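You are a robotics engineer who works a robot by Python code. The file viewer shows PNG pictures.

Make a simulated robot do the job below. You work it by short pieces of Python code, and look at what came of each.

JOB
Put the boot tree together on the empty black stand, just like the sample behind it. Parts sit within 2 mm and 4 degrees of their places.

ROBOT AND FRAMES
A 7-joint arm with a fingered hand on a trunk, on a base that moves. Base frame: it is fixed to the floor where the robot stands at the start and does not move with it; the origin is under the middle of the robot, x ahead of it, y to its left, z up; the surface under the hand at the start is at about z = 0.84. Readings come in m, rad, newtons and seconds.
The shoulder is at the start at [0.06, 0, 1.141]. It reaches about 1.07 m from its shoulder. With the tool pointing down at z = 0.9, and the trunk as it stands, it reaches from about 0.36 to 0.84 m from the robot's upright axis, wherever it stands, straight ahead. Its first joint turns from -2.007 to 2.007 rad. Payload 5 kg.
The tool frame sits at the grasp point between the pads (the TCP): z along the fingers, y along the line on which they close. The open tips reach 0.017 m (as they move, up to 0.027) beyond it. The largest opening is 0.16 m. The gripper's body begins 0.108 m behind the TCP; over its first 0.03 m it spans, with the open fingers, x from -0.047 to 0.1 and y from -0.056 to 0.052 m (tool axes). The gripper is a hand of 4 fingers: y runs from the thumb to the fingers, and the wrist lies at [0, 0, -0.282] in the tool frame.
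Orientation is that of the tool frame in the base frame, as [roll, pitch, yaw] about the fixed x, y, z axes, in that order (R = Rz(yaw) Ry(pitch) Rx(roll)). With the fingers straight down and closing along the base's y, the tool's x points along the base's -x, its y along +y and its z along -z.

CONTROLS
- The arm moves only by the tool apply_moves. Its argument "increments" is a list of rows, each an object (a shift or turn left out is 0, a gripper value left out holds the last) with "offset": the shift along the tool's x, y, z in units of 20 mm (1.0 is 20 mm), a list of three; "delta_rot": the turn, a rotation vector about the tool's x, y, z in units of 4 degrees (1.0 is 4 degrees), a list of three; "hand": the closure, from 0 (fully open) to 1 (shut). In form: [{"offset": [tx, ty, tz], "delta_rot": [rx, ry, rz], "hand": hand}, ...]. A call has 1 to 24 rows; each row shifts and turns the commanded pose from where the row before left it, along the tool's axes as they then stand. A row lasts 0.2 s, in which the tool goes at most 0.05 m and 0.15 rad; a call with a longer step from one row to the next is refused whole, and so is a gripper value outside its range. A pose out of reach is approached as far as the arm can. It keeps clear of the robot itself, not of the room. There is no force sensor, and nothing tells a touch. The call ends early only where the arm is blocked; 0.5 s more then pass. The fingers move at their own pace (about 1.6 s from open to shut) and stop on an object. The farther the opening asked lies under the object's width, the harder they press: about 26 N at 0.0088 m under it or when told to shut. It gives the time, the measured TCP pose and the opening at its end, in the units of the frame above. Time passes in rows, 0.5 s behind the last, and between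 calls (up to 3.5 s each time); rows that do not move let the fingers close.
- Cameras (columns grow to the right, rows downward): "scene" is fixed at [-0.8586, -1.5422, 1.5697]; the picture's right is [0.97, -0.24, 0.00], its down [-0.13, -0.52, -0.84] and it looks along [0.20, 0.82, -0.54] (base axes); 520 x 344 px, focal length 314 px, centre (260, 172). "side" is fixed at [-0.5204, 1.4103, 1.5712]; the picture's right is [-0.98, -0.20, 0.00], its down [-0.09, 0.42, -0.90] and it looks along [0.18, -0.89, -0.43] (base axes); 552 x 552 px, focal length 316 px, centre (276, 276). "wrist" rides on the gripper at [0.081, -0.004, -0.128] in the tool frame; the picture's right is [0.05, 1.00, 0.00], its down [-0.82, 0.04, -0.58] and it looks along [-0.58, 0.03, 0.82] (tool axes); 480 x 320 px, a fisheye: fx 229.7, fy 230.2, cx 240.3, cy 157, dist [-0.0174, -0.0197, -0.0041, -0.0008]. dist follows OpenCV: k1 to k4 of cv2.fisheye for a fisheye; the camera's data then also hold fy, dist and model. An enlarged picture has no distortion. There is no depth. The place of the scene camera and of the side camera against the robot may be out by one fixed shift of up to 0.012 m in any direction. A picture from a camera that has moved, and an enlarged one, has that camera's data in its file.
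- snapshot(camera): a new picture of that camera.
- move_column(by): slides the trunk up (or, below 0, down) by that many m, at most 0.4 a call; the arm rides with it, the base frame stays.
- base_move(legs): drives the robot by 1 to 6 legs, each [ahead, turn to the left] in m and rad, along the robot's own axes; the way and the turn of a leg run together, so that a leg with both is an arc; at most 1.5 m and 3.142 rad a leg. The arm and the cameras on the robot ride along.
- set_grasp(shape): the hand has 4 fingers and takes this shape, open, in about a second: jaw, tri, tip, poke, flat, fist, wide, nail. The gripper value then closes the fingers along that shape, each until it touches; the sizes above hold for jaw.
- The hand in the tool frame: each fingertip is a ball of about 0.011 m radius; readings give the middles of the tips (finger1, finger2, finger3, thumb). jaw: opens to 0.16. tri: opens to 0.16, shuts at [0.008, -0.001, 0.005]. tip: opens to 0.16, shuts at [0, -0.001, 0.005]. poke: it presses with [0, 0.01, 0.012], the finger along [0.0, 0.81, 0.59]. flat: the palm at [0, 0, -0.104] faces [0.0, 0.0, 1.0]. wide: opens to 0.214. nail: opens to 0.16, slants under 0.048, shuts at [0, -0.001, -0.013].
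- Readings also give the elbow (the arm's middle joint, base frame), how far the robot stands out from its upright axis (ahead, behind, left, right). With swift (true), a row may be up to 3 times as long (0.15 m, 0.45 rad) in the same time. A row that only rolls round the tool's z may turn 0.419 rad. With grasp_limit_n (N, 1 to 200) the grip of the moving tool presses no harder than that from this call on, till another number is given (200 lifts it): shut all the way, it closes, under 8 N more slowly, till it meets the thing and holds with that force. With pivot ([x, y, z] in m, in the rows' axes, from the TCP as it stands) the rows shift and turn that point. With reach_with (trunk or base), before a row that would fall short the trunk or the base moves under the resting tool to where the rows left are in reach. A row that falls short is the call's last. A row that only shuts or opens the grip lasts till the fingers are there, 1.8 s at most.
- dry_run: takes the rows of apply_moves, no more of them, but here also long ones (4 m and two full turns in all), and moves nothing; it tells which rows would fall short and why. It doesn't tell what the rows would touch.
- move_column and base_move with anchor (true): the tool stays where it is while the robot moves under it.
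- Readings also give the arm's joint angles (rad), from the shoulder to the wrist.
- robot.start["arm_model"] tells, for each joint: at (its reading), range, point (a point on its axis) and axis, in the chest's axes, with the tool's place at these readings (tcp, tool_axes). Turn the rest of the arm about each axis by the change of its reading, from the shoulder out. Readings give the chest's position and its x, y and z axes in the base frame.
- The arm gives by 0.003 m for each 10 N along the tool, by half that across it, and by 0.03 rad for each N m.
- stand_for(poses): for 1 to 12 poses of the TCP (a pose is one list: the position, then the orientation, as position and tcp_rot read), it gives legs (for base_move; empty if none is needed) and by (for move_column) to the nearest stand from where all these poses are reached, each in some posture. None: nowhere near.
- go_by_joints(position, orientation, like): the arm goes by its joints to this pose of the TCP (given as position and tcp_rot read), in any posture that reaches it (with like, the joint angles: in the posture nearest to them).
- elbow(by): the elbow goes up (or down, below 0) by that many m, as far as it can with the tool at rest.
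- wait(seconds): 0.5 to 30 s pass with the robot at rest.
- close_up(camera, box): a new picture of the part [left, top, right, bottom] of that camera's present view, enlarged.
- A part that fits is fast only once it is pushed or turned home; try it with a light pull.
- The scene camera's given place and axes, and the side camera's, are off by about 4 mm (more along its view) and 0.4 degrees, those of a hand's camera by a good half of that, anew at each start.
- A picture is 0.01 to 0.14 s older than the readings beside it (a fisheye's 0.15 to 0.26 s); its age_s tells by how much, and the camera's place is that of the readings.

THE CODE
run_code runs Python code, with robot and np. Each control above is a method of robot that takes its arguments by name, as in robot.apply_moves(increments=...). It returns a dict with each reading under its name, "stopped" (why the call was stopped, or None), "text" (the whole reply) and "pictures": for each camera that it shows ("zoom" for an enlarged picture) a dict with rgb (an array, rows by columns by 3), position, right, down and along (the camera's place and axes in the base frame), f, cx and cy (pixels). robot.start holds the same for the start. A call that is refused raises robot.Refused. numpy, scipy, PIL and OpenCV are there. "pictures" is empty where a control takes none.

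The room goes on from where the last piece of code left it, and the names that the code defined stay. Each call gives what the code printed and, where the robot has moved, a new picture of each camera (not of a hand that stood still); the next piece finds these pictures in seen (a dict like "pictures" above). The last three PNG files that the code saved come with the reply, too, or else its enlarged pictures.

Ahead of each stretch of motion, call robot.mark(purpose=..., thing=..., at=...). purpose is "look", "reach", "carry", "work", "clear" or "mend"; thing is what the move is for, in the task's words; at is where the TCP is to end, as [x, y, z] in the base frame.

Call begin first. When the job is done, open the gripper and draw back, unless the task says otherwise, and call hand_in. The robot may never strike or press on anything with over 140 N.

Request:
begin()

```text
The code runs in /workdir/runs/start0.
t: 0.0
position: [0.4796, 0.1306, 1.1117]
tcp_rot: [-3.141, 0.0, 3.14]
opening: 0.1602
shape: jaw
fingertips: [[0.0296, 0.0896, 0.0067], [0.0001, 0.0893, 0.0067], [-0.03, 0.0893, 0.0068], [0.0005, -0.0918, 0.0046]]
joint angles: [-0.476, 0.068, -0.185, 1.939, -0.363, 1.34, -1.662]
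elbow: [0.1225, 0.0213, 1.5227]
trunk travel left (down, up): [-0.75, 0.24]
robot x, y, heading: [0.0014, 0.002, 0.003]
stands out: [0.532, 0.302, 0.345, 0.345]
chest position: [-0.0, 0.0, 1.1407]
chest axes: [[1.0, 0.0, 0.0], [0.0, 1.0, -0.0001], [0.0, 0.0001, 1.0]]
at 0 s; pictures: scene, wrist, side
```

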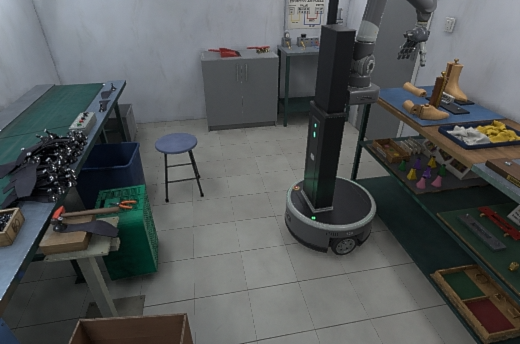

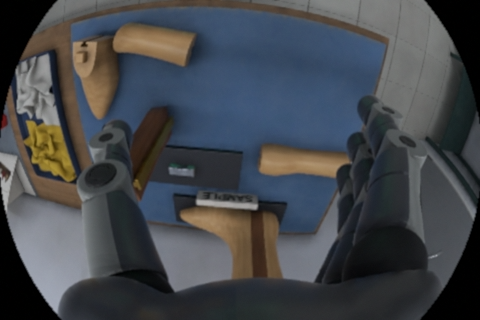

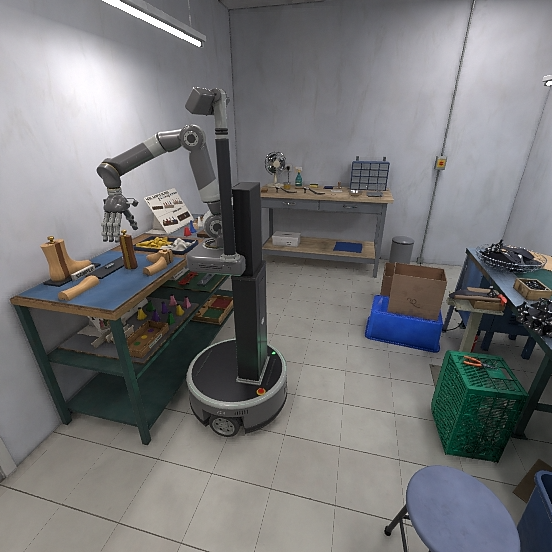

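```python
from PIL import Image
import json
print(robot.start.keys())
print(robot.start['arm_model'])
for k,v in robot.start['pictures'].items():
    print(k,{a:b for a,b in v.items() if a!='rgb'})
r=robot.close_up(camera='side',box=[30,215,190,315])
print({a:b for a,b in r['pictures']['zoom'].items() if a!='rgb'}, r['pictures']['zoom']['rgb'].shape)
r=robot.close_up(camera='scene',box=[385,45,495,145])
r=robot.close_up(camera='wrist',box=[60,0,380,290])
```

```text
dict_keys(['stopped', 'text', 't', 'position', 'tcp_rot', 'opening', 'shape', 'fingertips', 'joint angles', 'elbow', 'trunk travel left (down, up)', 'robot x, y, heading', 'stands out', 'chest position', 'chest axes', 'pictures', 'arm_model'])
{'at': [-0.47717, 0.06789, -0.18466, 1.93976, -0.36338, 1.33954, -1.66068], 'range': [[-1.95477, 1.95477], [-0.31416, 2.70526], [-2.56563, 2.56563], [0.03491, 2.56563], [-2.86234, 2.86234], [-2.86234, 2.86234], [-3.00197, 3.00197]], 'point': [[0.06, -0.0001, -0.0999], [0.06, -0.0001, 0.0001], [0.0669, 0.0035, 0.1159], [0.121, 0.0233, 0.3834], [0.2462, 0.0608, 0.3662], [0.4787, 0.1294, 0.2534], [0.4787, 0.1294, 0.1834]], 'axis': [[0.0, 0.0001, -1.0], [-0.4593, 0.8883, 0.0001], [0.0602, 0.031, 0.9977], [-0.2887, 0.9574, -0.0124], [0.8695, 0.2567, -0.4219], [0.0779, 0.8624, -0.5001], [0.0001, 0.0001, -1.0]], 'slides': [False, False, False, False, False, False, False], 'tcp': [0.4787, 0.1294, -0.0283], 'tool_axes': [[-1.0, 0.0001, -0.0001], [0.0001, 1.0, 0.0], [0.0001, 0.0001, -1.0]]}
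scene {'position': array([-0.8586, -1.5422,  1.5697]), 'right': array([ 0.9717, -0.2362,  0.    ]), 'down': array([-0.1274, -0.5239, -0.8422]), 'along': array([ 0.1989,  0.8184, -0.5392]), 'f': 313.6, 'cx': 260.0, 'cy': 172.0, 'age_s': 0.031}
wrist {'position': array([0.3983, 0.1257, 1.2398]), 'right': array([-0.0514,  0.9987, -0.002 ]), 'down': array([0.8153, 0.0431, 0.5775]), 'along': array([ 0.5768,  0.028 , -0.8164]), 'f': 229.7, 'cx': 240.3, 'cy': 157.0, 'fy': 230.2, 'dist': array([-0.0174, -0.0197, -0.0041, -0.0008]), 'model': 'fisheye', 'age_s': 0.22}
side {'position': array([-0.5204,  1.4103,  1.5712]), 'right': array([-0.9795, -0.2016,  0.    ]), 'down': array([-0.0858,  0.4169, -0.9049]), 'along': array([ 0.1824, -0.8863, -0.4256]), 'f': 316.5, 'cx': 276.0, 'cy': 276.0, 'age_s': 0.018}
{'position': array([-0.5204,  1.4103,  1.5712]), 'right': array([-0.9795, -0.2016,  0.    ]), 'down': array([-0.0858,  0.4169, -0.9049]), 'along': array([ 0.1824, -0.8863, -0.4256]), 'f': 1091.8, 'cx': 848.7, 'cy': 313.9, 'age_s': 0.018} (552, 552, 3)
at 0 s; pictures: 002_zoom.png, 003_zoom.png, 004_zoom.png
```

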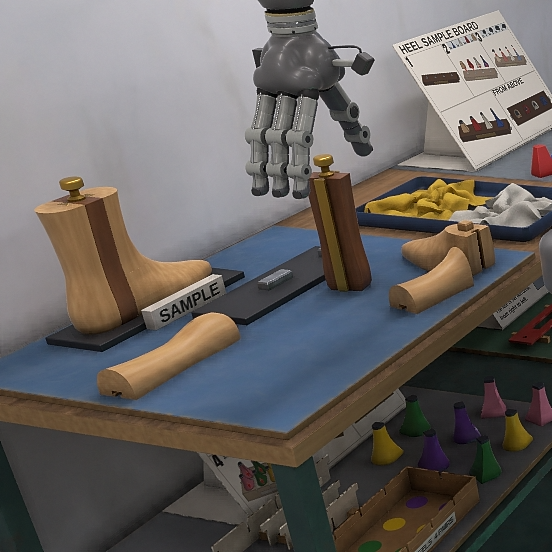

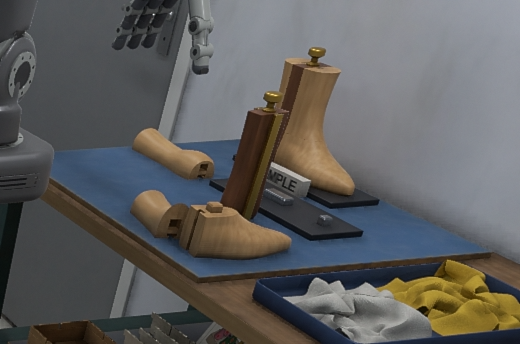

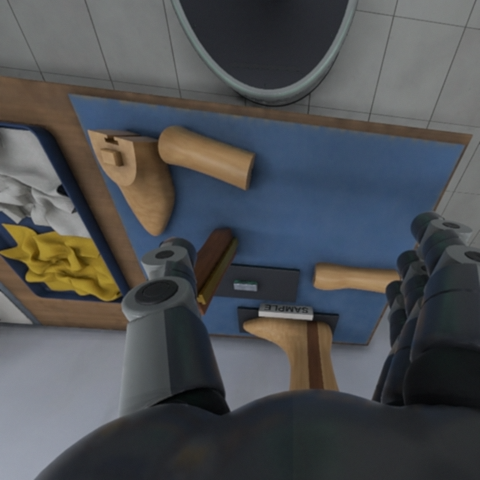

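```python
def zoom(cam,box,name=None,scale=1):
    r=robot.close_up(camera=cam,box=box)
    p=r['pictures']['zoom']
    if name:
        im=Image.fromarray(p['rgb'])
        if scale!=1: im=im.resize((int(im.width*scale),int(im.height*scale)),Image.LANCZOS)
        im.save(name)
    return p
Z={}
Z['sc1']=zoom('scene',[405,75,475,122],'a.png',2)
Z['si1']=zoom('side',[115,225,180,290],'b.png',2)
Z['si2']=zoom('side',[35,230,115,310],'c.png',2)
```

```text
at 0 s; pictures: a.png, b.png, c.png
```

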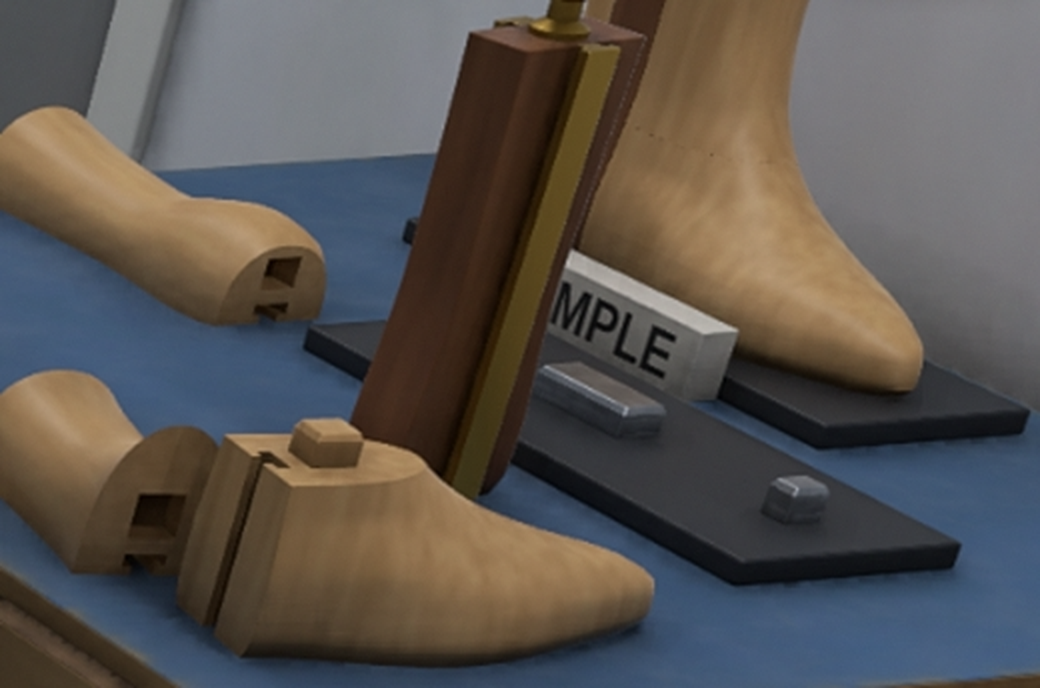

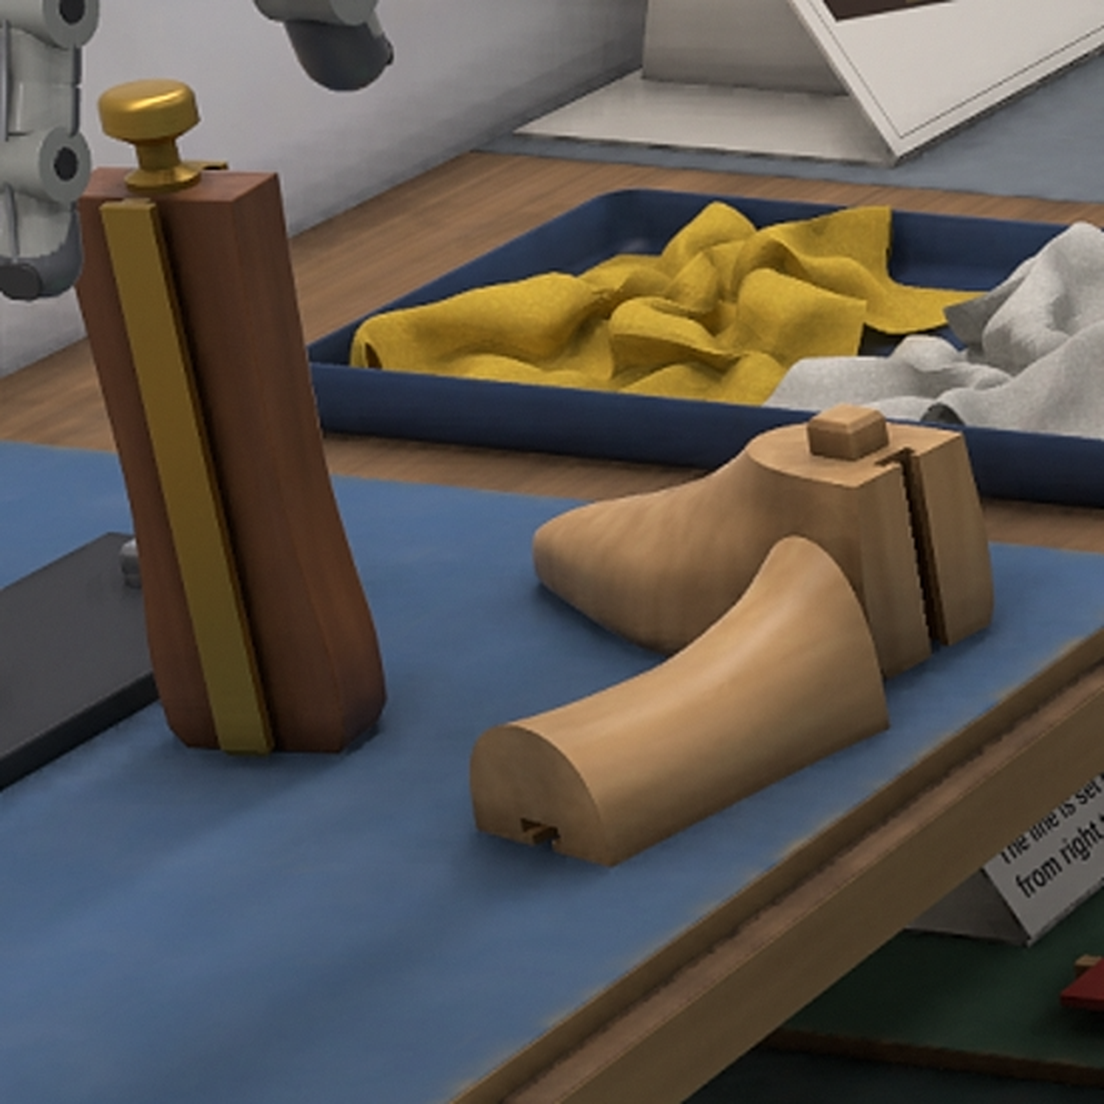

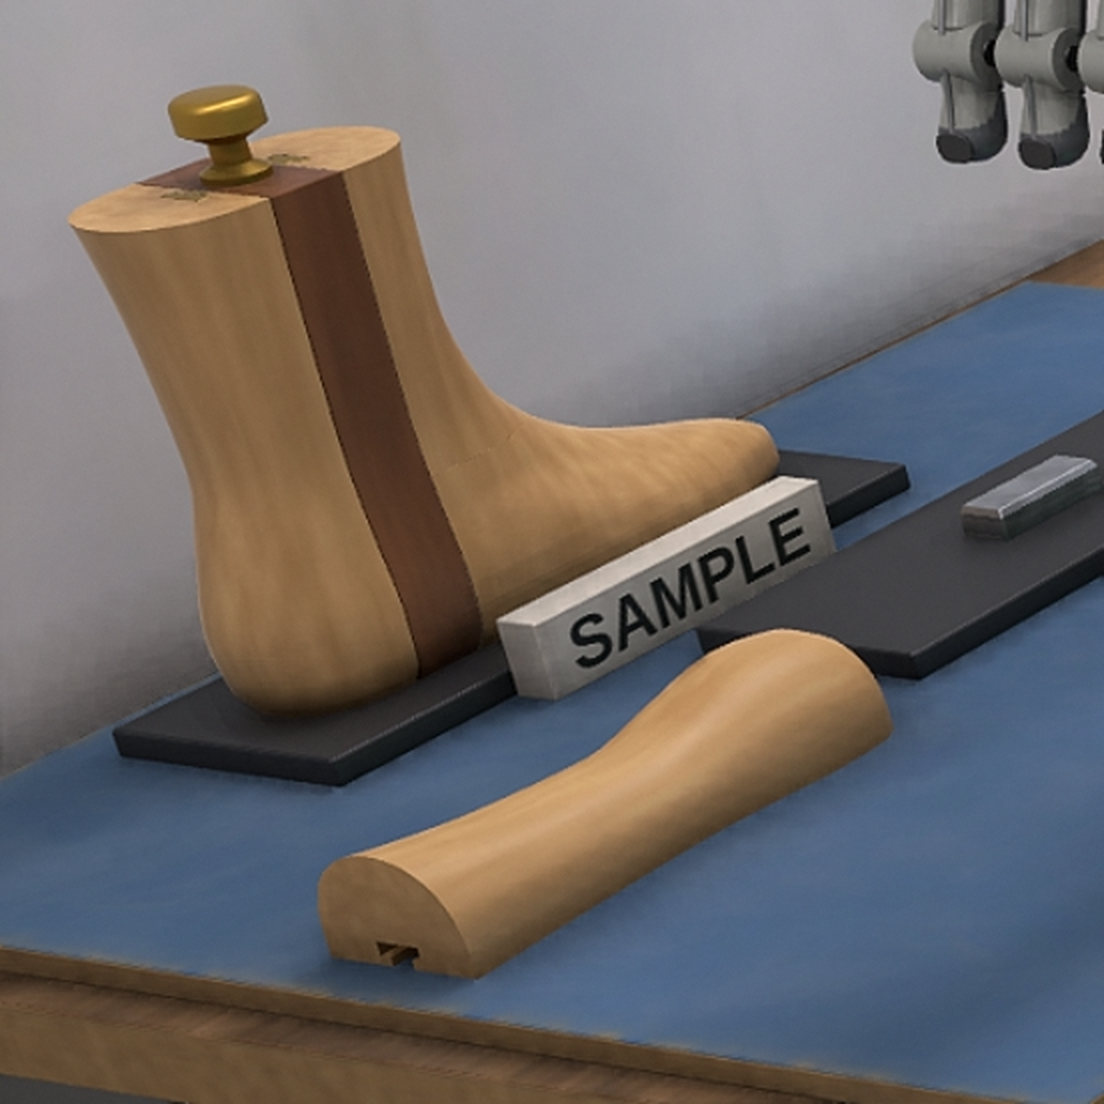

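```python
import cv2
from scipy.spatial.transform import Rotation as Rot
from scipy.optimize import least_squares
def ray(p,u,v):
    if p.get('model')=='fisheye':
        K=np.array([[p['f'],0,p['cx']],[0,p['fy'],p['cy']],[0,0,1.]])
        xy=cv2.fisheye.undistortPoints(np.array([[[u,v]]],float),K,np.array(p['dist'],float))[0,0]
        x,y=xy
    else:
        x=(u-p['cx'])/p['f']; y=(v-p['cy'])/p.get('fy',p['f'])
    d=np.array(p['along'])+x*np.array(p['right'])+y*np.array(p['down'])
    return np.array(p['position'],float),d/np.linalg.norm(d)
def proj(p,X):
    X=np.atleast_2d(X)-p['position']
    c=np.stack([X@p['right'],X@p['down'],X@p['along']],1)
    if p.get('model')=='fisheye':
        r=np.hypot(c[:,0],c[:,1]); th=np.arctan2(r,c[:,2]); k=p['dist']
        td=th*(1+k[0]*th**2+k[1]*th**4+k[2]*th**6+k[3]*th**8)
        return np.stack([p['cx']+p['f']*td*c[:,0]/r,p['cy']+p['fy']*td*c[:,1]/r],1)
    return np.stack([p['cx']+p['f']*c[:,0]/c[:,2],p['cy']+p.get('fy',p['f'])*c[:,1]/c[:,2]],1)
def onz(p,u,v,z):
    o,d=ray(p,u,v); return o+d*(z-o[2])/d[2]
def tri(rays):
    A=np.zeros((3,3));b=np.zeros(3)
    for o,d in rays:
        M=np.eye(3)-np.outer(d,d);A+=M;b+=M@o
    X=np.linalg.solve(A,b)
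    return X,[np.linalg.norm(np.cross(X-o,d)) for o,d in rays]
np.set_printoptions(precision=4,suppress=True,linewidth=150)
Z['w1']=zoom('wrist',[60,10,200,130],'a.png',2)
Z['w2']=zoom('wrist',[130,110,290,240],'b.png',2)
Z['w3']=zoom('wrist',[245,110,365,210],'c.png',2)
for k in ['w1','w2','w3','sc1','si1','si2']:
    print(k,{a:b for a,b in Z[k].items() if a!='rgb'},Z[k]['rgb'].shape)
```

```text
w1 {'position': array([0.3983, 0.1257, 1.2398]), 'right': array([-0.0514,  0.9987, -0.002 ]), 'down': array([0.8153, 0.0431, 0.5775]), 'along': array([ 0.5768,  0.028 , -0.8164]), 'f': 389.1, 'cx': 549.2, 'cy': 486.5, 'age_s': 0.22} (480, 480, 3)
w2 {'position': array([0.3983, 0.1257, 1.2398]), 'right': array([-0.0514,  0.9987, -0.002 ]), 'down': array([0.8153, 0.0431, 0.5775]), 'along': array([ 0.5768,  0.028 , -0.8164]), 'f': 611.1, 'cx': 338.5, 'cy': 181.9, 'age_s': 0.22} (480, 480, 3)
w3 {'position': array([0.3983, 0.1257, 1.2398]), 'right': array([-0.0514,  0.9987, -0.002 ]), 'down': array([0.8153, 0.0431, 0.5775]), 'along': array([ 0.5768,  0.028 , -0.8164]), 'f': 796.9, 'cx': -16.5, 'cy': 227.4, 'age_s': 0.22} (480, 480, 3)
sc1 {'position': array([-0.8586, -1.5422,  1.5697]), 'right': array([ 0.9717, -0.2362,  0.    ]), 'down': array([-0.1274, -0.5239, -0.8422]), 'along': array([ 0.1989,  0.8184, -0.5392]), 'f': 2295.4, 'cx': -1057.4, 'cy': 710.0, 'age_s': 0.031} (344, 520, 3)
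si1 {'position': array([-0.5204,  1.4103,  1.5712]), 'right': array([-0.9795, -0.2016,  0.    ]), 'down': array([-0.0858,  0.4169, -0.9049]), 'along': array([ 0.1824, -0.8863, -0.4256]), 'f': 2687.4, 'cx': 1367.3, 'cy': 433.1, 'age_s': 0.018} (552, 552, 3)
si2 {'position': array([-0.5204,  1.4103,  1.5712]), 'right': array([-0.9795, -0.2016,  0.    ]), 'down': array([-0.0858,  0.4169, -0.9049]), 'along': array([ 0.1824, -0.8863, -0.4256]), 'f': 2183.5, 'cx': 1662.9, 'cy': 317.4, 'age_s': 0.018} (552, 552, 3)
at 0 s; pictures: a.png, b.png, c.png
```

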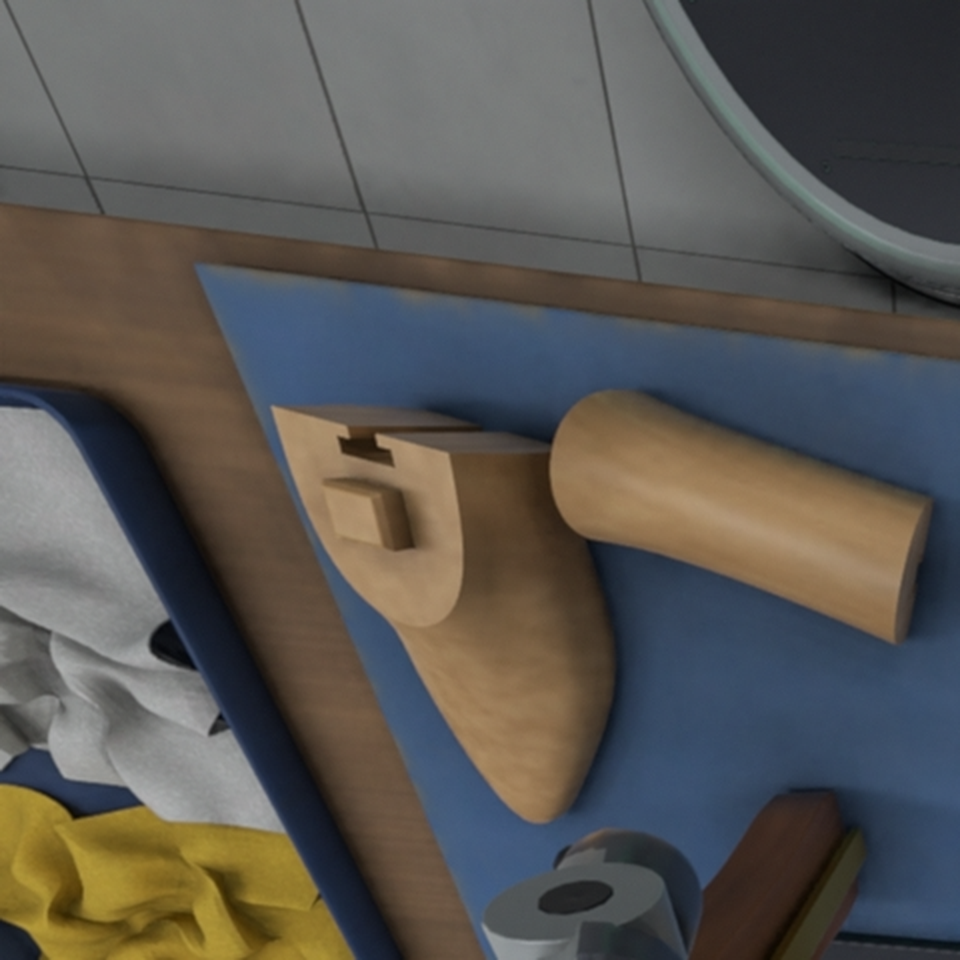

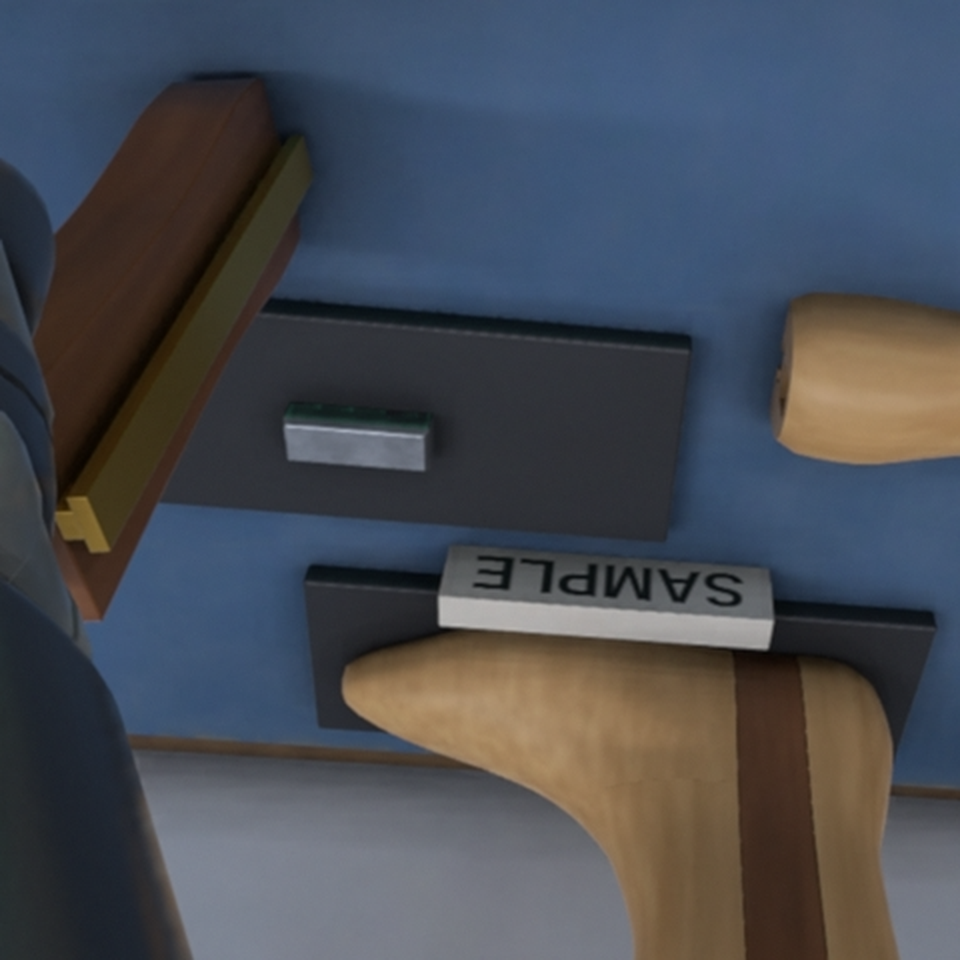

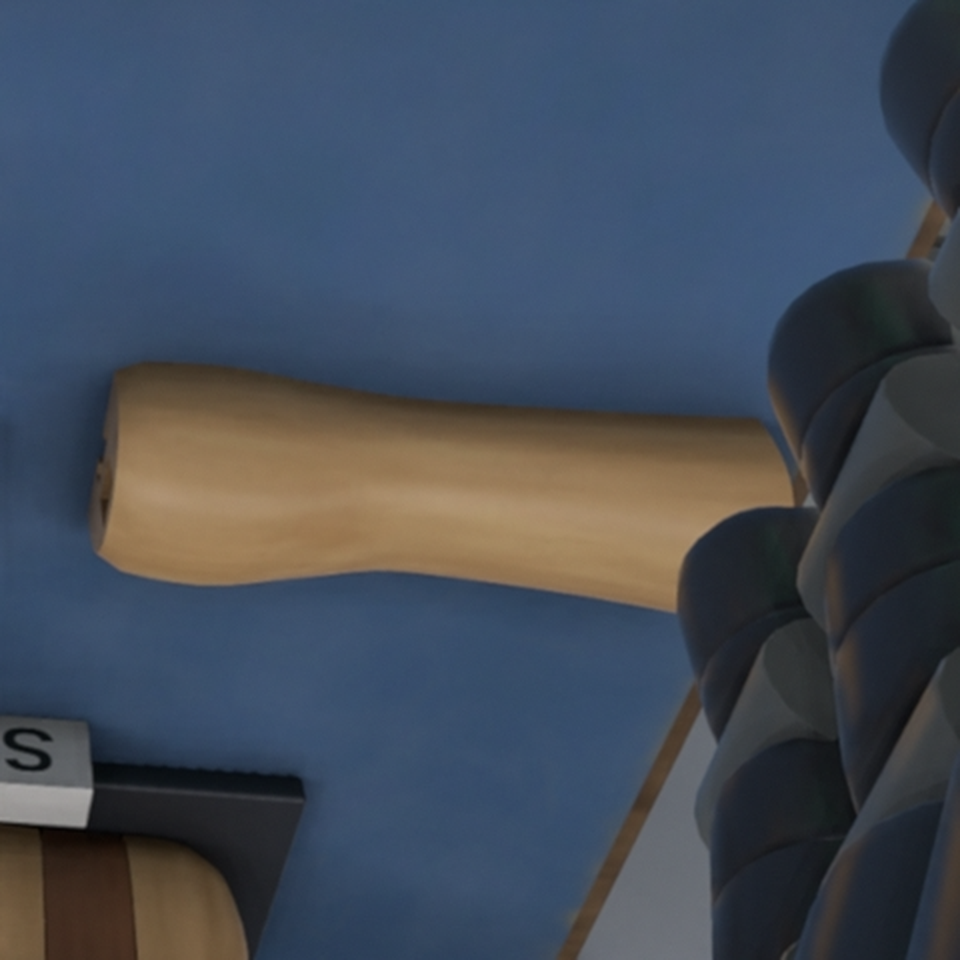

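```python
obs0={
'stA':[('w2',691,349),('si2',915,656),('sc1',306,329)],
'stB':[('w2',667,540),('si2',697,630)],
'stC':[('sc1',738,570),('si1',112,533)],
'saA':[('w2',935,626),('si2',335,764),('sc1',404,222)],
'saC':[('w2',305,580),('si2',905,465),('sc1',822,430)],
'ftR':[('w1',272,406),('sc1',291,487),('si1',962,432)],
'ftL':[('w1',450,452),('sc1',225,436),('si1',858,487)],
'shT1':[('w1',932,500),('si1',612,866)],
'shT2':[('w1',906,640),('si1',478,830)],
}
for k,v in obs0.items():
    X,e=tri([ray(Z[c],u/2,w/2) for c,u,w in v]); print(k,X,np.array(e)*1000)
for k in ['position','tcp_rot','joint angles']: print(repr(robot.start[k]))
print(repr(Z['w1']['position']),repr(Z['w1']['right']))
```

```text
stA [0.6621 0.1429 0.8678] [6.6201 2.0235 6.6495]
stB [0.7577 0.1401 0.865 ] [3.2319 3.2319]
stC [ 0.7045 -0.0977  0.8676] [20.7624 20.7624]
saA [0.8069 0.2606 0.8666] [6.5857 1.8658 7.6387]
saC [ 0.7933 -0.0173  0.8667] [6.8909 1.3707 6.309 ]
ftR [ 0.413  -0.147   0.9281] [6.097  5.3971 1.2595]
ftL [ 0.4229 -0.0946  0.9278] [6.2259 6.1004 0.9382]
shT1 [0.4305 0.0581 0.8588] [2.6174 2.6174]
shT2 [0.4869 0.042  0.8584] [2.7102 2.7102]
[0.4796, 0.1306, 1.1117]
[-3.141, 0.0, 3.14]
[-0.476, 0.068, -0.185, 1.939, -0.363, 1.34, -1.662]
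array([0.3983, 0.1257, 1.2398]) array([-0.0514,  0.9987, -0.002 ])
at 0 s; pictures: none, as the robot has not moved
```

```python
Z['siH']=zoom('side',[85,175,155,245],'a.png',2)
Z['scH']=zoom('scene',[375,10,465,70],'b.png',2)
Z['sc2']=zoom('scene',[425,55,495,102],'c.png',2)
```

```text
at 0 s; pictures: a.png, b.png, c.png
```

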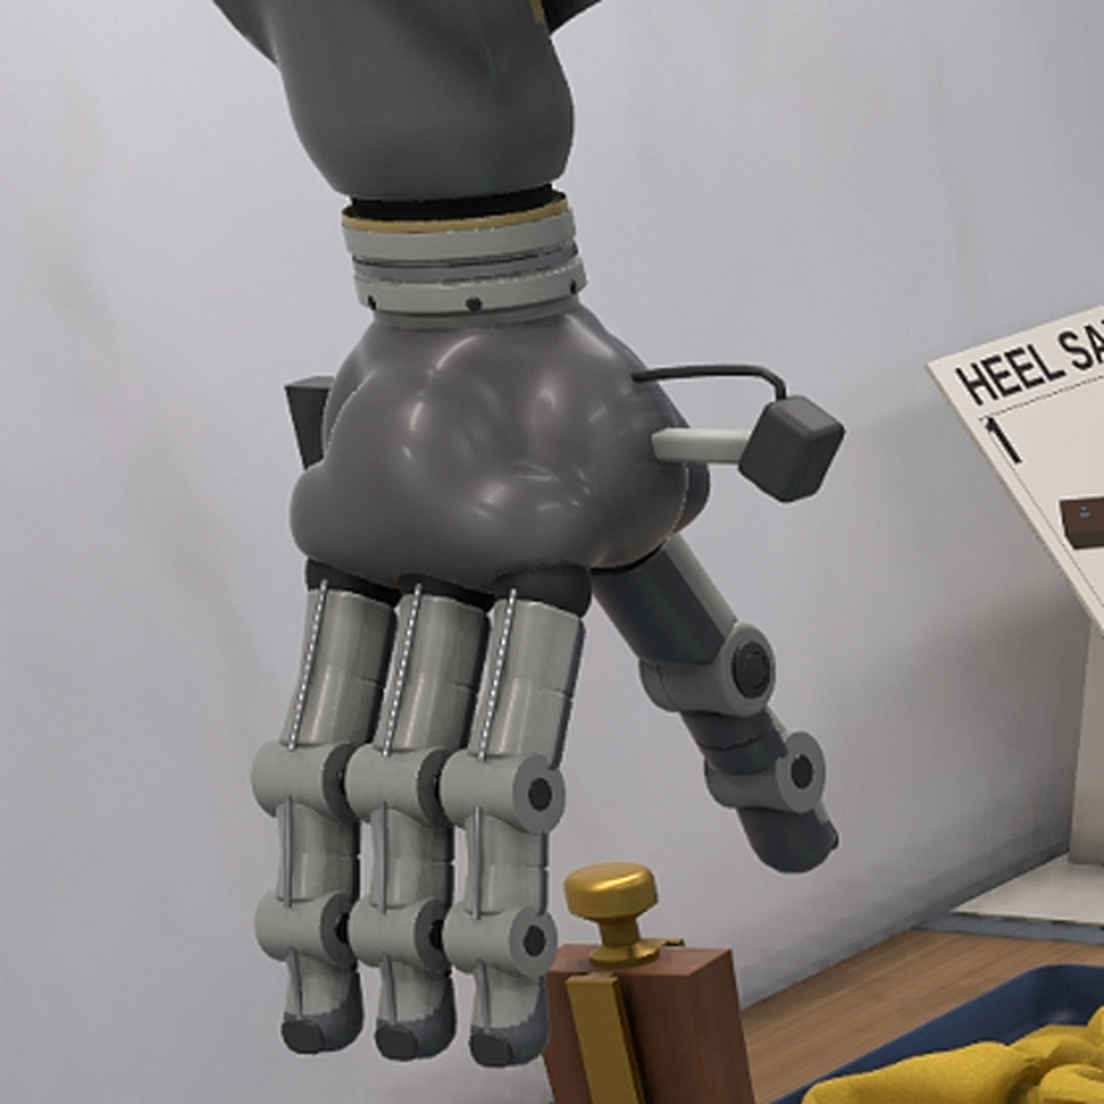

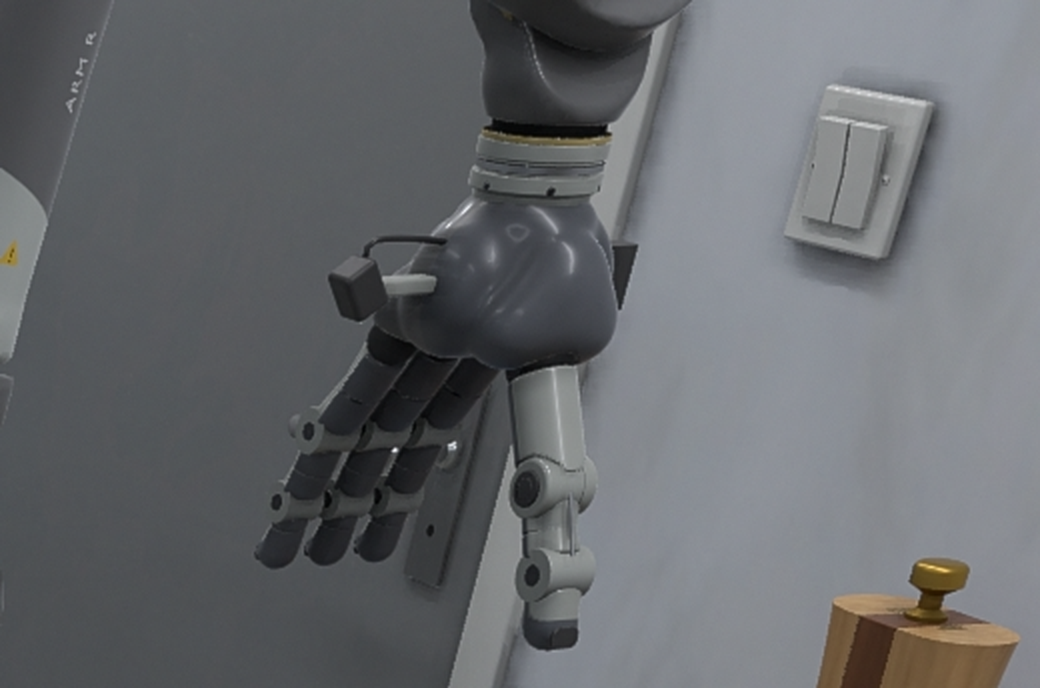

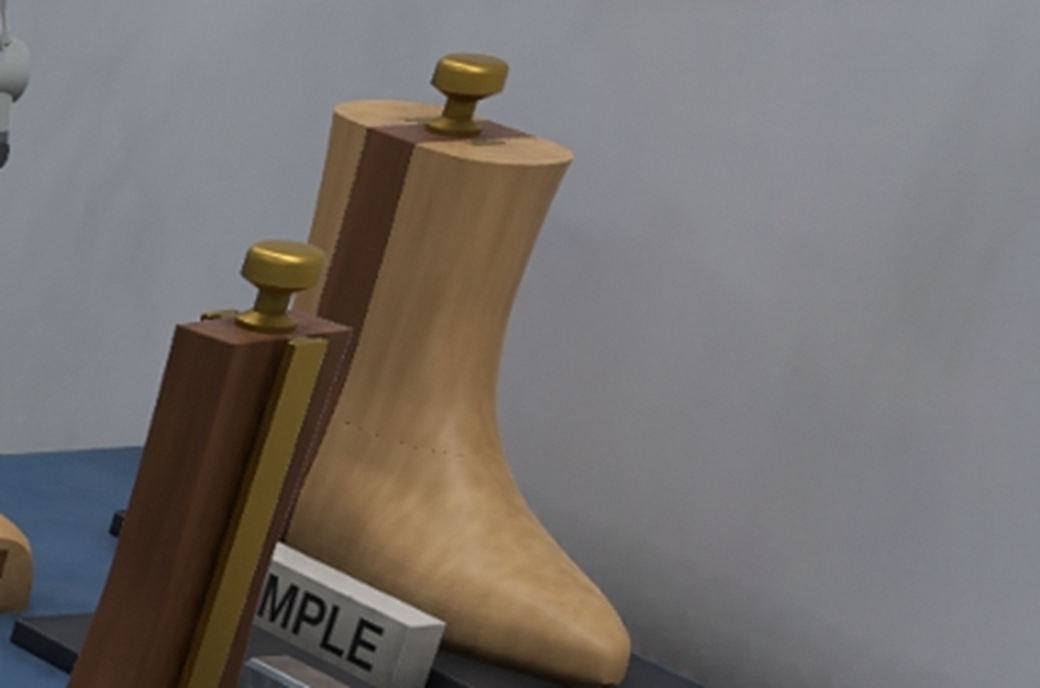

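```python
from PIL import ImageDraw
def montage(items,name,half=16,s=6,cols=6):
    # items: (label,pic,u,v) in picture pixel coords (continuous, pixel i spans i..i+1)
    n=len(items); W=2*half*s; rows=(n+cols-1)//cols
    M=Image.new('RGB',(W*cols,W*rows))
    for i,(l,p,u,v) in enumerate(items):
        im=Image.fromarray(p['rgb']).transform((W,W),Image.EXTENT,(u-half,v-half,u+half,v+half),Image.BICUBIC)
        a=np.asarray(im).astype(float); lo,hi=np.percentile(a,[0.5,99.5]); a=np.clip((a-lo)/(hi-lo+1),0,1)**0.75*255
        im=Image.fromarray(a.astype(np.uint8))
        d=ImageDraw.Draw(im); c=W/2
        for sg in(-1,1):
            d.line([c+sg*6,c,c+sg*18,c],fill=(255,0,0)); d.line([c,c+sg*6,c,c+sg*18],fill=(255,0,0))
        d.point([c,c],fill=(255,0,0))
        d.text((3,3),l,fill=(0,255,0)); d.rectangle([0,0,W-1,W-1],outline=(255,255,255))
        M.paste(im,((i%cols)*W,(i//cols)*W))
    M.save(name)
obs0={
'stA':[('w2',691,349),('si2',915,656),('sc1',306,329)],
'stB':[('w2',667,540),('si2',697,630)],
'stD':[('sc1',961,545),('si1',112,533)],
'saA':[('w2',935,626),('si2',335,764),('sc1',404,222)],
'saC':[('w2',305,580),('si2',905,465),('sc1',822,430)],
'ftR':[('w1',272,406),('sc1',291,487),('si1',962,432)],
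'ftL':[('w1',450,452),('sc1',225,436),('si1',858,487)],
'shT1':[('w1',932,500),('si1',612,866)],
'shT2':[('w1',906,640),('si1',478,830)],
'kyA':[('si1',233,202),('sc2',177,326)],
'kyB':[('si1',277,174),('sc2',232,346)],
'kyC':[('si1',80,198),('w2',100,619)],
'sk1':[('si2',272,197),('sc2',368,129)],
'sk2':[('si2',343,174),('sc2',414,145)],
'lb1':[('si2',535,626),('w2',773,620)],
'lb2':[('si2',818,481),('w2',440,596),('sc1',703,339)],
}
it=[(k+' '+c,Z[c],u/2,w/2) for k,v in obs0.items() for c,u,w in v]
montage(it[:20],'a.png',cols=5);montage(it[20:],'b.png',cols=5)
tips={'f1':[('siH',510,1028),('scH',277,547)],'f2':[('siH',417,1021),('scH',327,543)],'f3':[('siH',324,1015),('scH',377,540)],'th':[('siH',790,833),('scH',550,624)]}
montage([(k+' '+c,Z[c],u/2,w/2) for k,v in tips.items() for c,u,w in v],'c.png',half=30,s=4,cols=4)
```

```text
at 0 s; pictures: a.png, b.png, c.png
```

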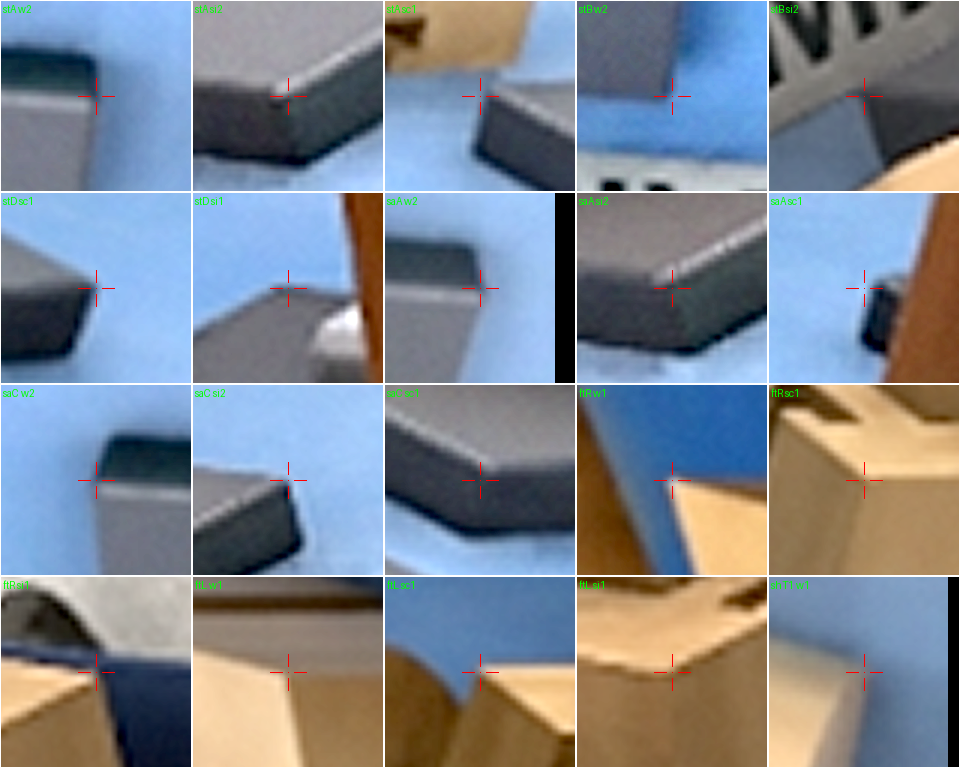

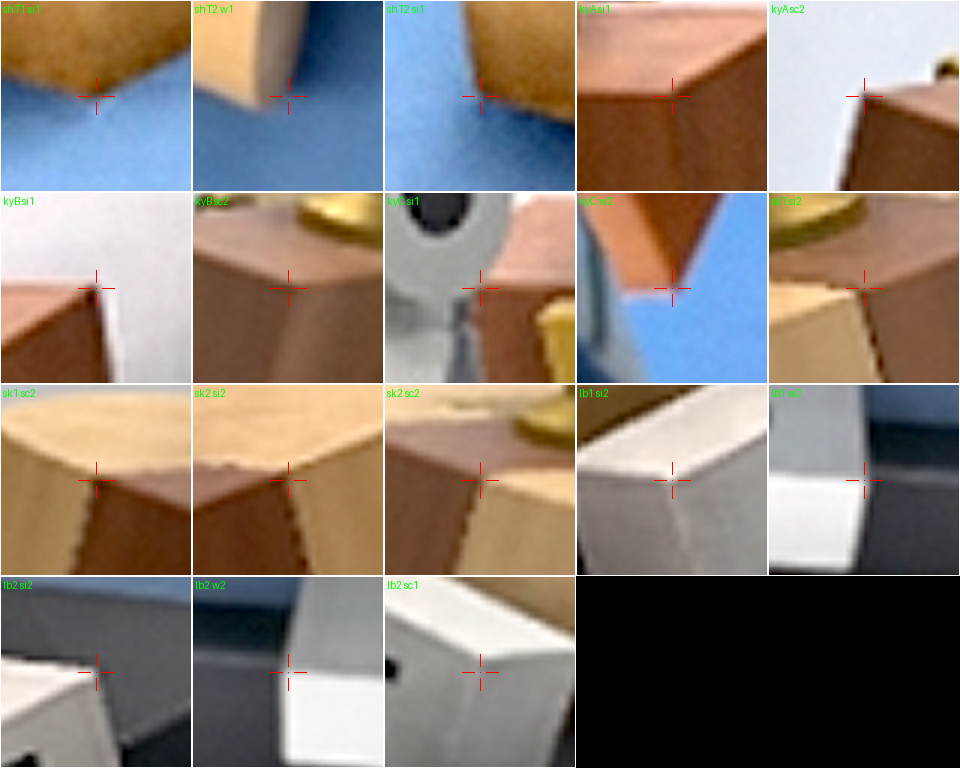

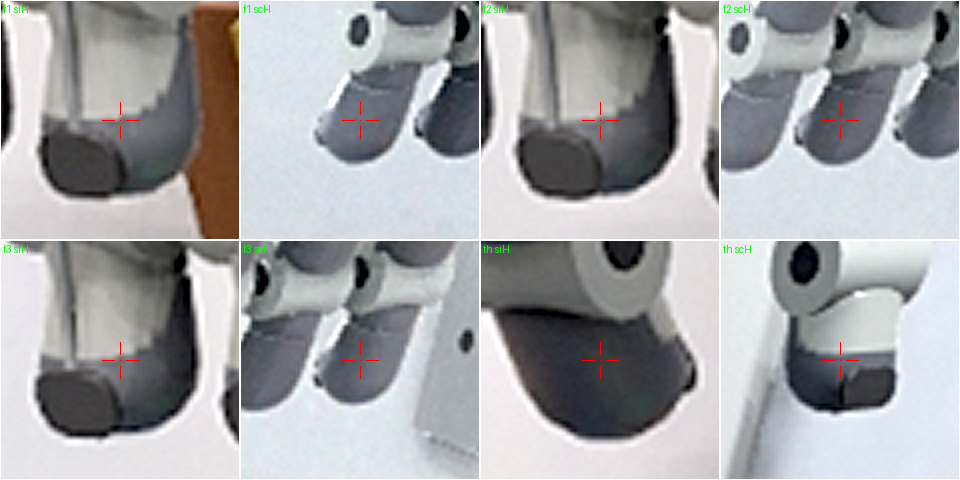

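```python
def Rof(r): return Rot.from_euler('xyz',r).as_matrix()
ST={'s0':robot.start}
for k in Z:
    Z[k]['cam']={'w':'wrist','si':'side','sc':'scene'}['w' if k[0]=='w' else k[:2]]; Z[k]['st']='s0'
class BA:
    def __init__(s): s.x={}; s.res=[]
    def var(s,n,v,sig=None,mu=None):
        if n not in s.x: s.x[n]=np.array(v,float).reshape(-1)
        if sig is not None:
            m=np.array(v if mu is None else mu,float).reshape(-1)
            s.res.append(('prior '+n,lambda x,n=n,m=m,sig=np.array(sig):(x[n]-m)/sig))
    def add(s,l,f): s.res.append((l,f))
    def solve(s,loss='soft_l1',verbose=True):
        names=list(s.x); sz=[len(s.x[n]) for n in names]; off=np.cumsum([0]+sz)
        un=lambda v:{n:v[off[i]:off[i+1]] for i,n in enumerate(names)}
        class Tr(dict):
            def __getitem__(t,k): t.used.add(k); return dict.__getitem__(t,k)
        v0=np.concatenate([s.x[n] for n in names]); x0=un(v0); dep={n:[] for n in names}; ro=[0]
        for j,(l,f) in enumerate(s.res):
            t=Tr(x0); t.used=set(); r=np.atleast_1d(f(t)).ravel(); ro.append(ro[-1]+len(r))
            for n in t.used: dep[n].append(j)
        def F(v):
            x=un(v); return np.concatenate([np.atleast_1d(f(x)).ravel() for l,f in s.res])
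        def J(v):
            r0=F(v); Jm=np.zeros((len(r0),len(v)))
            for i,n in enumerate(names):
                for k in range(off[i],off[i+1]):
                    w=v.copy(); w[k]+=1e-6; x=un(w)
                    for j in dep[n]: Jm[ro[j]:ro[j+1],k]=(np.atleast_1d(s.res[j][1](x)).ravel()-r0[ro[j]:ro[j+1]])/1e-6
            return Jm
        o=least_squares(F,v0,jac=J,loss=loss,f_scale=2.0,x_scale='jac',max_nfev=25,ftol=1e-6)
        s.x=un(o.x); Jm=o.jac; C=np.linalg.pinv(Jm.T@Jm,rcond=1e-14); s.sd=un(np.sqrt(np.abs(np.diag(C))))
        if verbose:
            print('cost',o.cost,'n',len(o.fun),'vars',len(v0))
            for j,(l,f) in enumerate(s.res):
                r=o.fun[ro[j]:ro[j+1]]
                if np.abs(r).max()>2.5: print('  big',l,r.round(1) if len(r)<8 else np.abs(r).max())
def rv(v): return cv2.Rodrigues(np.array(v,float))[0]
def corr(p,x):
    q=dict(p); Rc=np.stack([p['right'],p['down'],p['along']],1); pos=np.array(p['position'],float)
    if p['cam']=='wrist':
        c=x['wrist']; pos=pos+Rc@c[3:]; Rc=Rc@rv(c[:3])
        n='pose '+p['st']
        if n in x:
            e=x[n]; T=np.array(ST[p['st']]['position']); Re=rv(e[:3]); pos=T+Re@(pos-T)+e[3:]; Rc=Re@Rc
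    else:
        c=x[p['cam']]; pos=pos+Rc@c[3:]+x['shift']; Rc=Rc@rv(c[:3])
    q['position']=pos; q['right'],q['down'],q['along']=Rc.T
    return q
def toolpose(st,x):
    T=np.array(ST[st]['position']); R=Rof(ST[st]['tcp_rot']); n='pose '+st
    if n in x: e=x[n]; return T+e[3:],rv(e[:3])@R
    return T,R
def base_ba(prev=None):
    B=BA()
    if prev: B.x={k:v.copy() for k,v in prev.items()}
    for c in('side','scene'): B.var(c,np.zeros(6),[.005]*3+[.003,.003,.005])
    B.var('shift',np.zeros(3),.007); B.var('wrist',np.zeros(6),[.003]*3+[.0017,.0017,.003])
    for st in ST: B.var('pose '+st,np.zeros(6),[.0012]*3+[.0006]*3)
    return B
OBS={k:[(c,u/2,w/2) for c,u,w in v] for k,v in obs0.items()}
TIPS=[('s0',i,c,u/2,w/2) for i,k in enumerate(['f1','f2','f3','th']) for c,u,w in tips[k]]
def add_points(B):
    for k,v in OBS.items():
        B.var('P '+k,tri([ray(Z[c],u,w) for c,u,w in v])[0])
        for c,u,w in v: B.add(k+' '+c,lambda x,k=k,c=c,u=u,w=w:(proj(corr(Z[c],x),x['P '+k])[0]-[u,w])/0.8)
    for st,i,c,u,w in TIPS:
        def f(x,st=st,i=i,c=c,u=u,w=w):
            T,R=toolpose(st,x); return (proj(corr(Z[c],x),T+R@np.array(ST[st]['fingertips'][i]))[0]-[u,w])/1.5
        B.add('tip%d %s'%(i,c),f)
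    for grp in SAMEZ:
        for a in grp[1:]: B.add('samez '+a,lambda x,a=a,b=grp[0]:(x['P '+a][2]-x['P '+b][2])/0.0004)
SAMEZ=[['stA','stB','stD','saA','saC'],['ftR','ftL'],['shT1','shT2'],['kyA','kyB','kyC'],['sk1','sk2'],['lb1','lb2']]
B=base_ba(); add_points(B); B.solve()
for k in B.x: print(k,B.x[k],(B.sd[k]*1000).round(1))
```

```text
cost 34.6569569000163 n 129 vars 75
  big kyC si1 [-9.  -1.3]
  big kyC w2 [-0.6 -3.4]
side [-0.0041  0.0007  0.0005  0.0009 -0.0013 -0.0005] [1.7 2.4 2.3 2.8 2.8 4.4]
scene [-0.0048  0.0003  0.0031 -0.0008  0.0002  0.0041] [1.8 2.1 2.6 2.8 2.8 5. ]
shift [-0.0083  0.0036  0.0016] [4.8 4.  3.9]
wrist [-0.002   0.0018  0.0009 -0.0029 -0.0021  0.0014] [2.5 2.4 2.1 1.3 1.2 1.1]
pose s0 [ 0.0005 -0.0004  0.0003  0.0001 -0.     -0.    ] [1.2 1.2 1.1 0.6 0.6 0.6]
P stA [0.6593 0.1419 0.8594] [1.4 1.1 1.4]
P stB [0.7578 0.1375 0.8593] [1.7 1.2 1.4]
P stD [ 0.7429 -0.1422  0.8596] [1.8 1.4 1.4]
P saA [0.8042 0.2601 0.859 ] [1.8 1.2 1.4]
P saC [ 0.7893 -0.0182  0.8593] [1.8 1.2 1.4]
P ftR [ 0.4081 -0.1495  0.9201] [1.2 1.3 1. ]
P ftL [ 0.4181 -0.097   0.9199] [1.2 1.3 1. ]
P shT1 [0.4296 0.0535 0.8493] [1.3 1.3 1.2]
P shT2 [0.4866 0.0373 0.8492] [1.3 1.3 1.2]
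P kyA [ 0.561  -0.0057  1.0395] [1.1 1.1 0.9]
P kyB [ 0.5641 -0.0331  1.0395] [1.1 1.2 0.9]
P kyC [ 0.6161 -0.0004  1.0395] [2.  1.3 1. ]
P sk1 [0.8218 0.199  1.0507] [1.7 1.2 1.2]
P sk2 [0.8201 0.17   1.0506] [1.7 1.2 1.2]
P lb1 [0.7824 0.1833 0.8795] [1.8 1.3 1.4]
P lb2 [0.7753 0.0436 0.8794] [1.7 1.2 1.4]
at 0 s; pictures: none, as the robot has not moved
```

```python
del OBS['kyC']; SAMEZ[3]=['kyA','kyB']
B=base_ba(); add_points(B); B.solve(); X=B.x
def C(k): return corr(Z[k],X)
def crop(k,box,name,s=6,enh=True,marks=None,lines=None):
    p=Z[k]; l,t,r,b=box
    im=Image.fromarray(p['rgb']).transform((int((r-l)*s),int((b-t)*s)),Image.EXTENT,box,Image.BICUBIC)
    if enh:
        a=np.asarray(im).astype(float); lo,hi=np.percentile(a,[0.2,99.8]); a=np.clip((a-lo)/(hi-lo+1),0,1)**0.7*255; im=Image.fromarray(a.astype(np.uint8))
    d=ImageDraw.Draw(im)
    st=10 if s>=4 else 20 if s>=2.5 else 50
    for u in range(int(np.ceil(l/st))*st,int(r),st): d.line([(u-l)*s,0,(u-l)*s,8],fill=(0,255,0)); d.text(((u-l)*s+2,8),str(u),fill=(0,255,0))
    for v in range(int(np.ceil(t/st))*st,int(b),st): d.line([0,(v-t)*s,8,(v-t)*s],fill=(0,255,0)); d.text((10,(v-t)*s-4),str(v),fill=(0,255,0))
    if lines:
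        for col,L in lines:
            q=(proj(C(k),np.array(L))-[l,t])*s; d.line([tuple(a) for a in q],fill=col)
    if marks is not None:
        for a in (proj(C(k),np.array(marks))-[l,t])*s: d.ellipse([a[0]-2,a[1]-2,a[0]+2,a[1]+2],outline=(255,0,0))
    if name: im.save(name)
    return im
crop('sc1',(255,170,435,275),'a.png',6)
crop('sc1',(20,100,200,300),'b.png',5)
crop('w2',(120,180,240,255),'c.png',8)
```

```text
cost 10.687744988184853 n 124 vars 72
at 0 s; pictures: a.png, b.png, c.png
```

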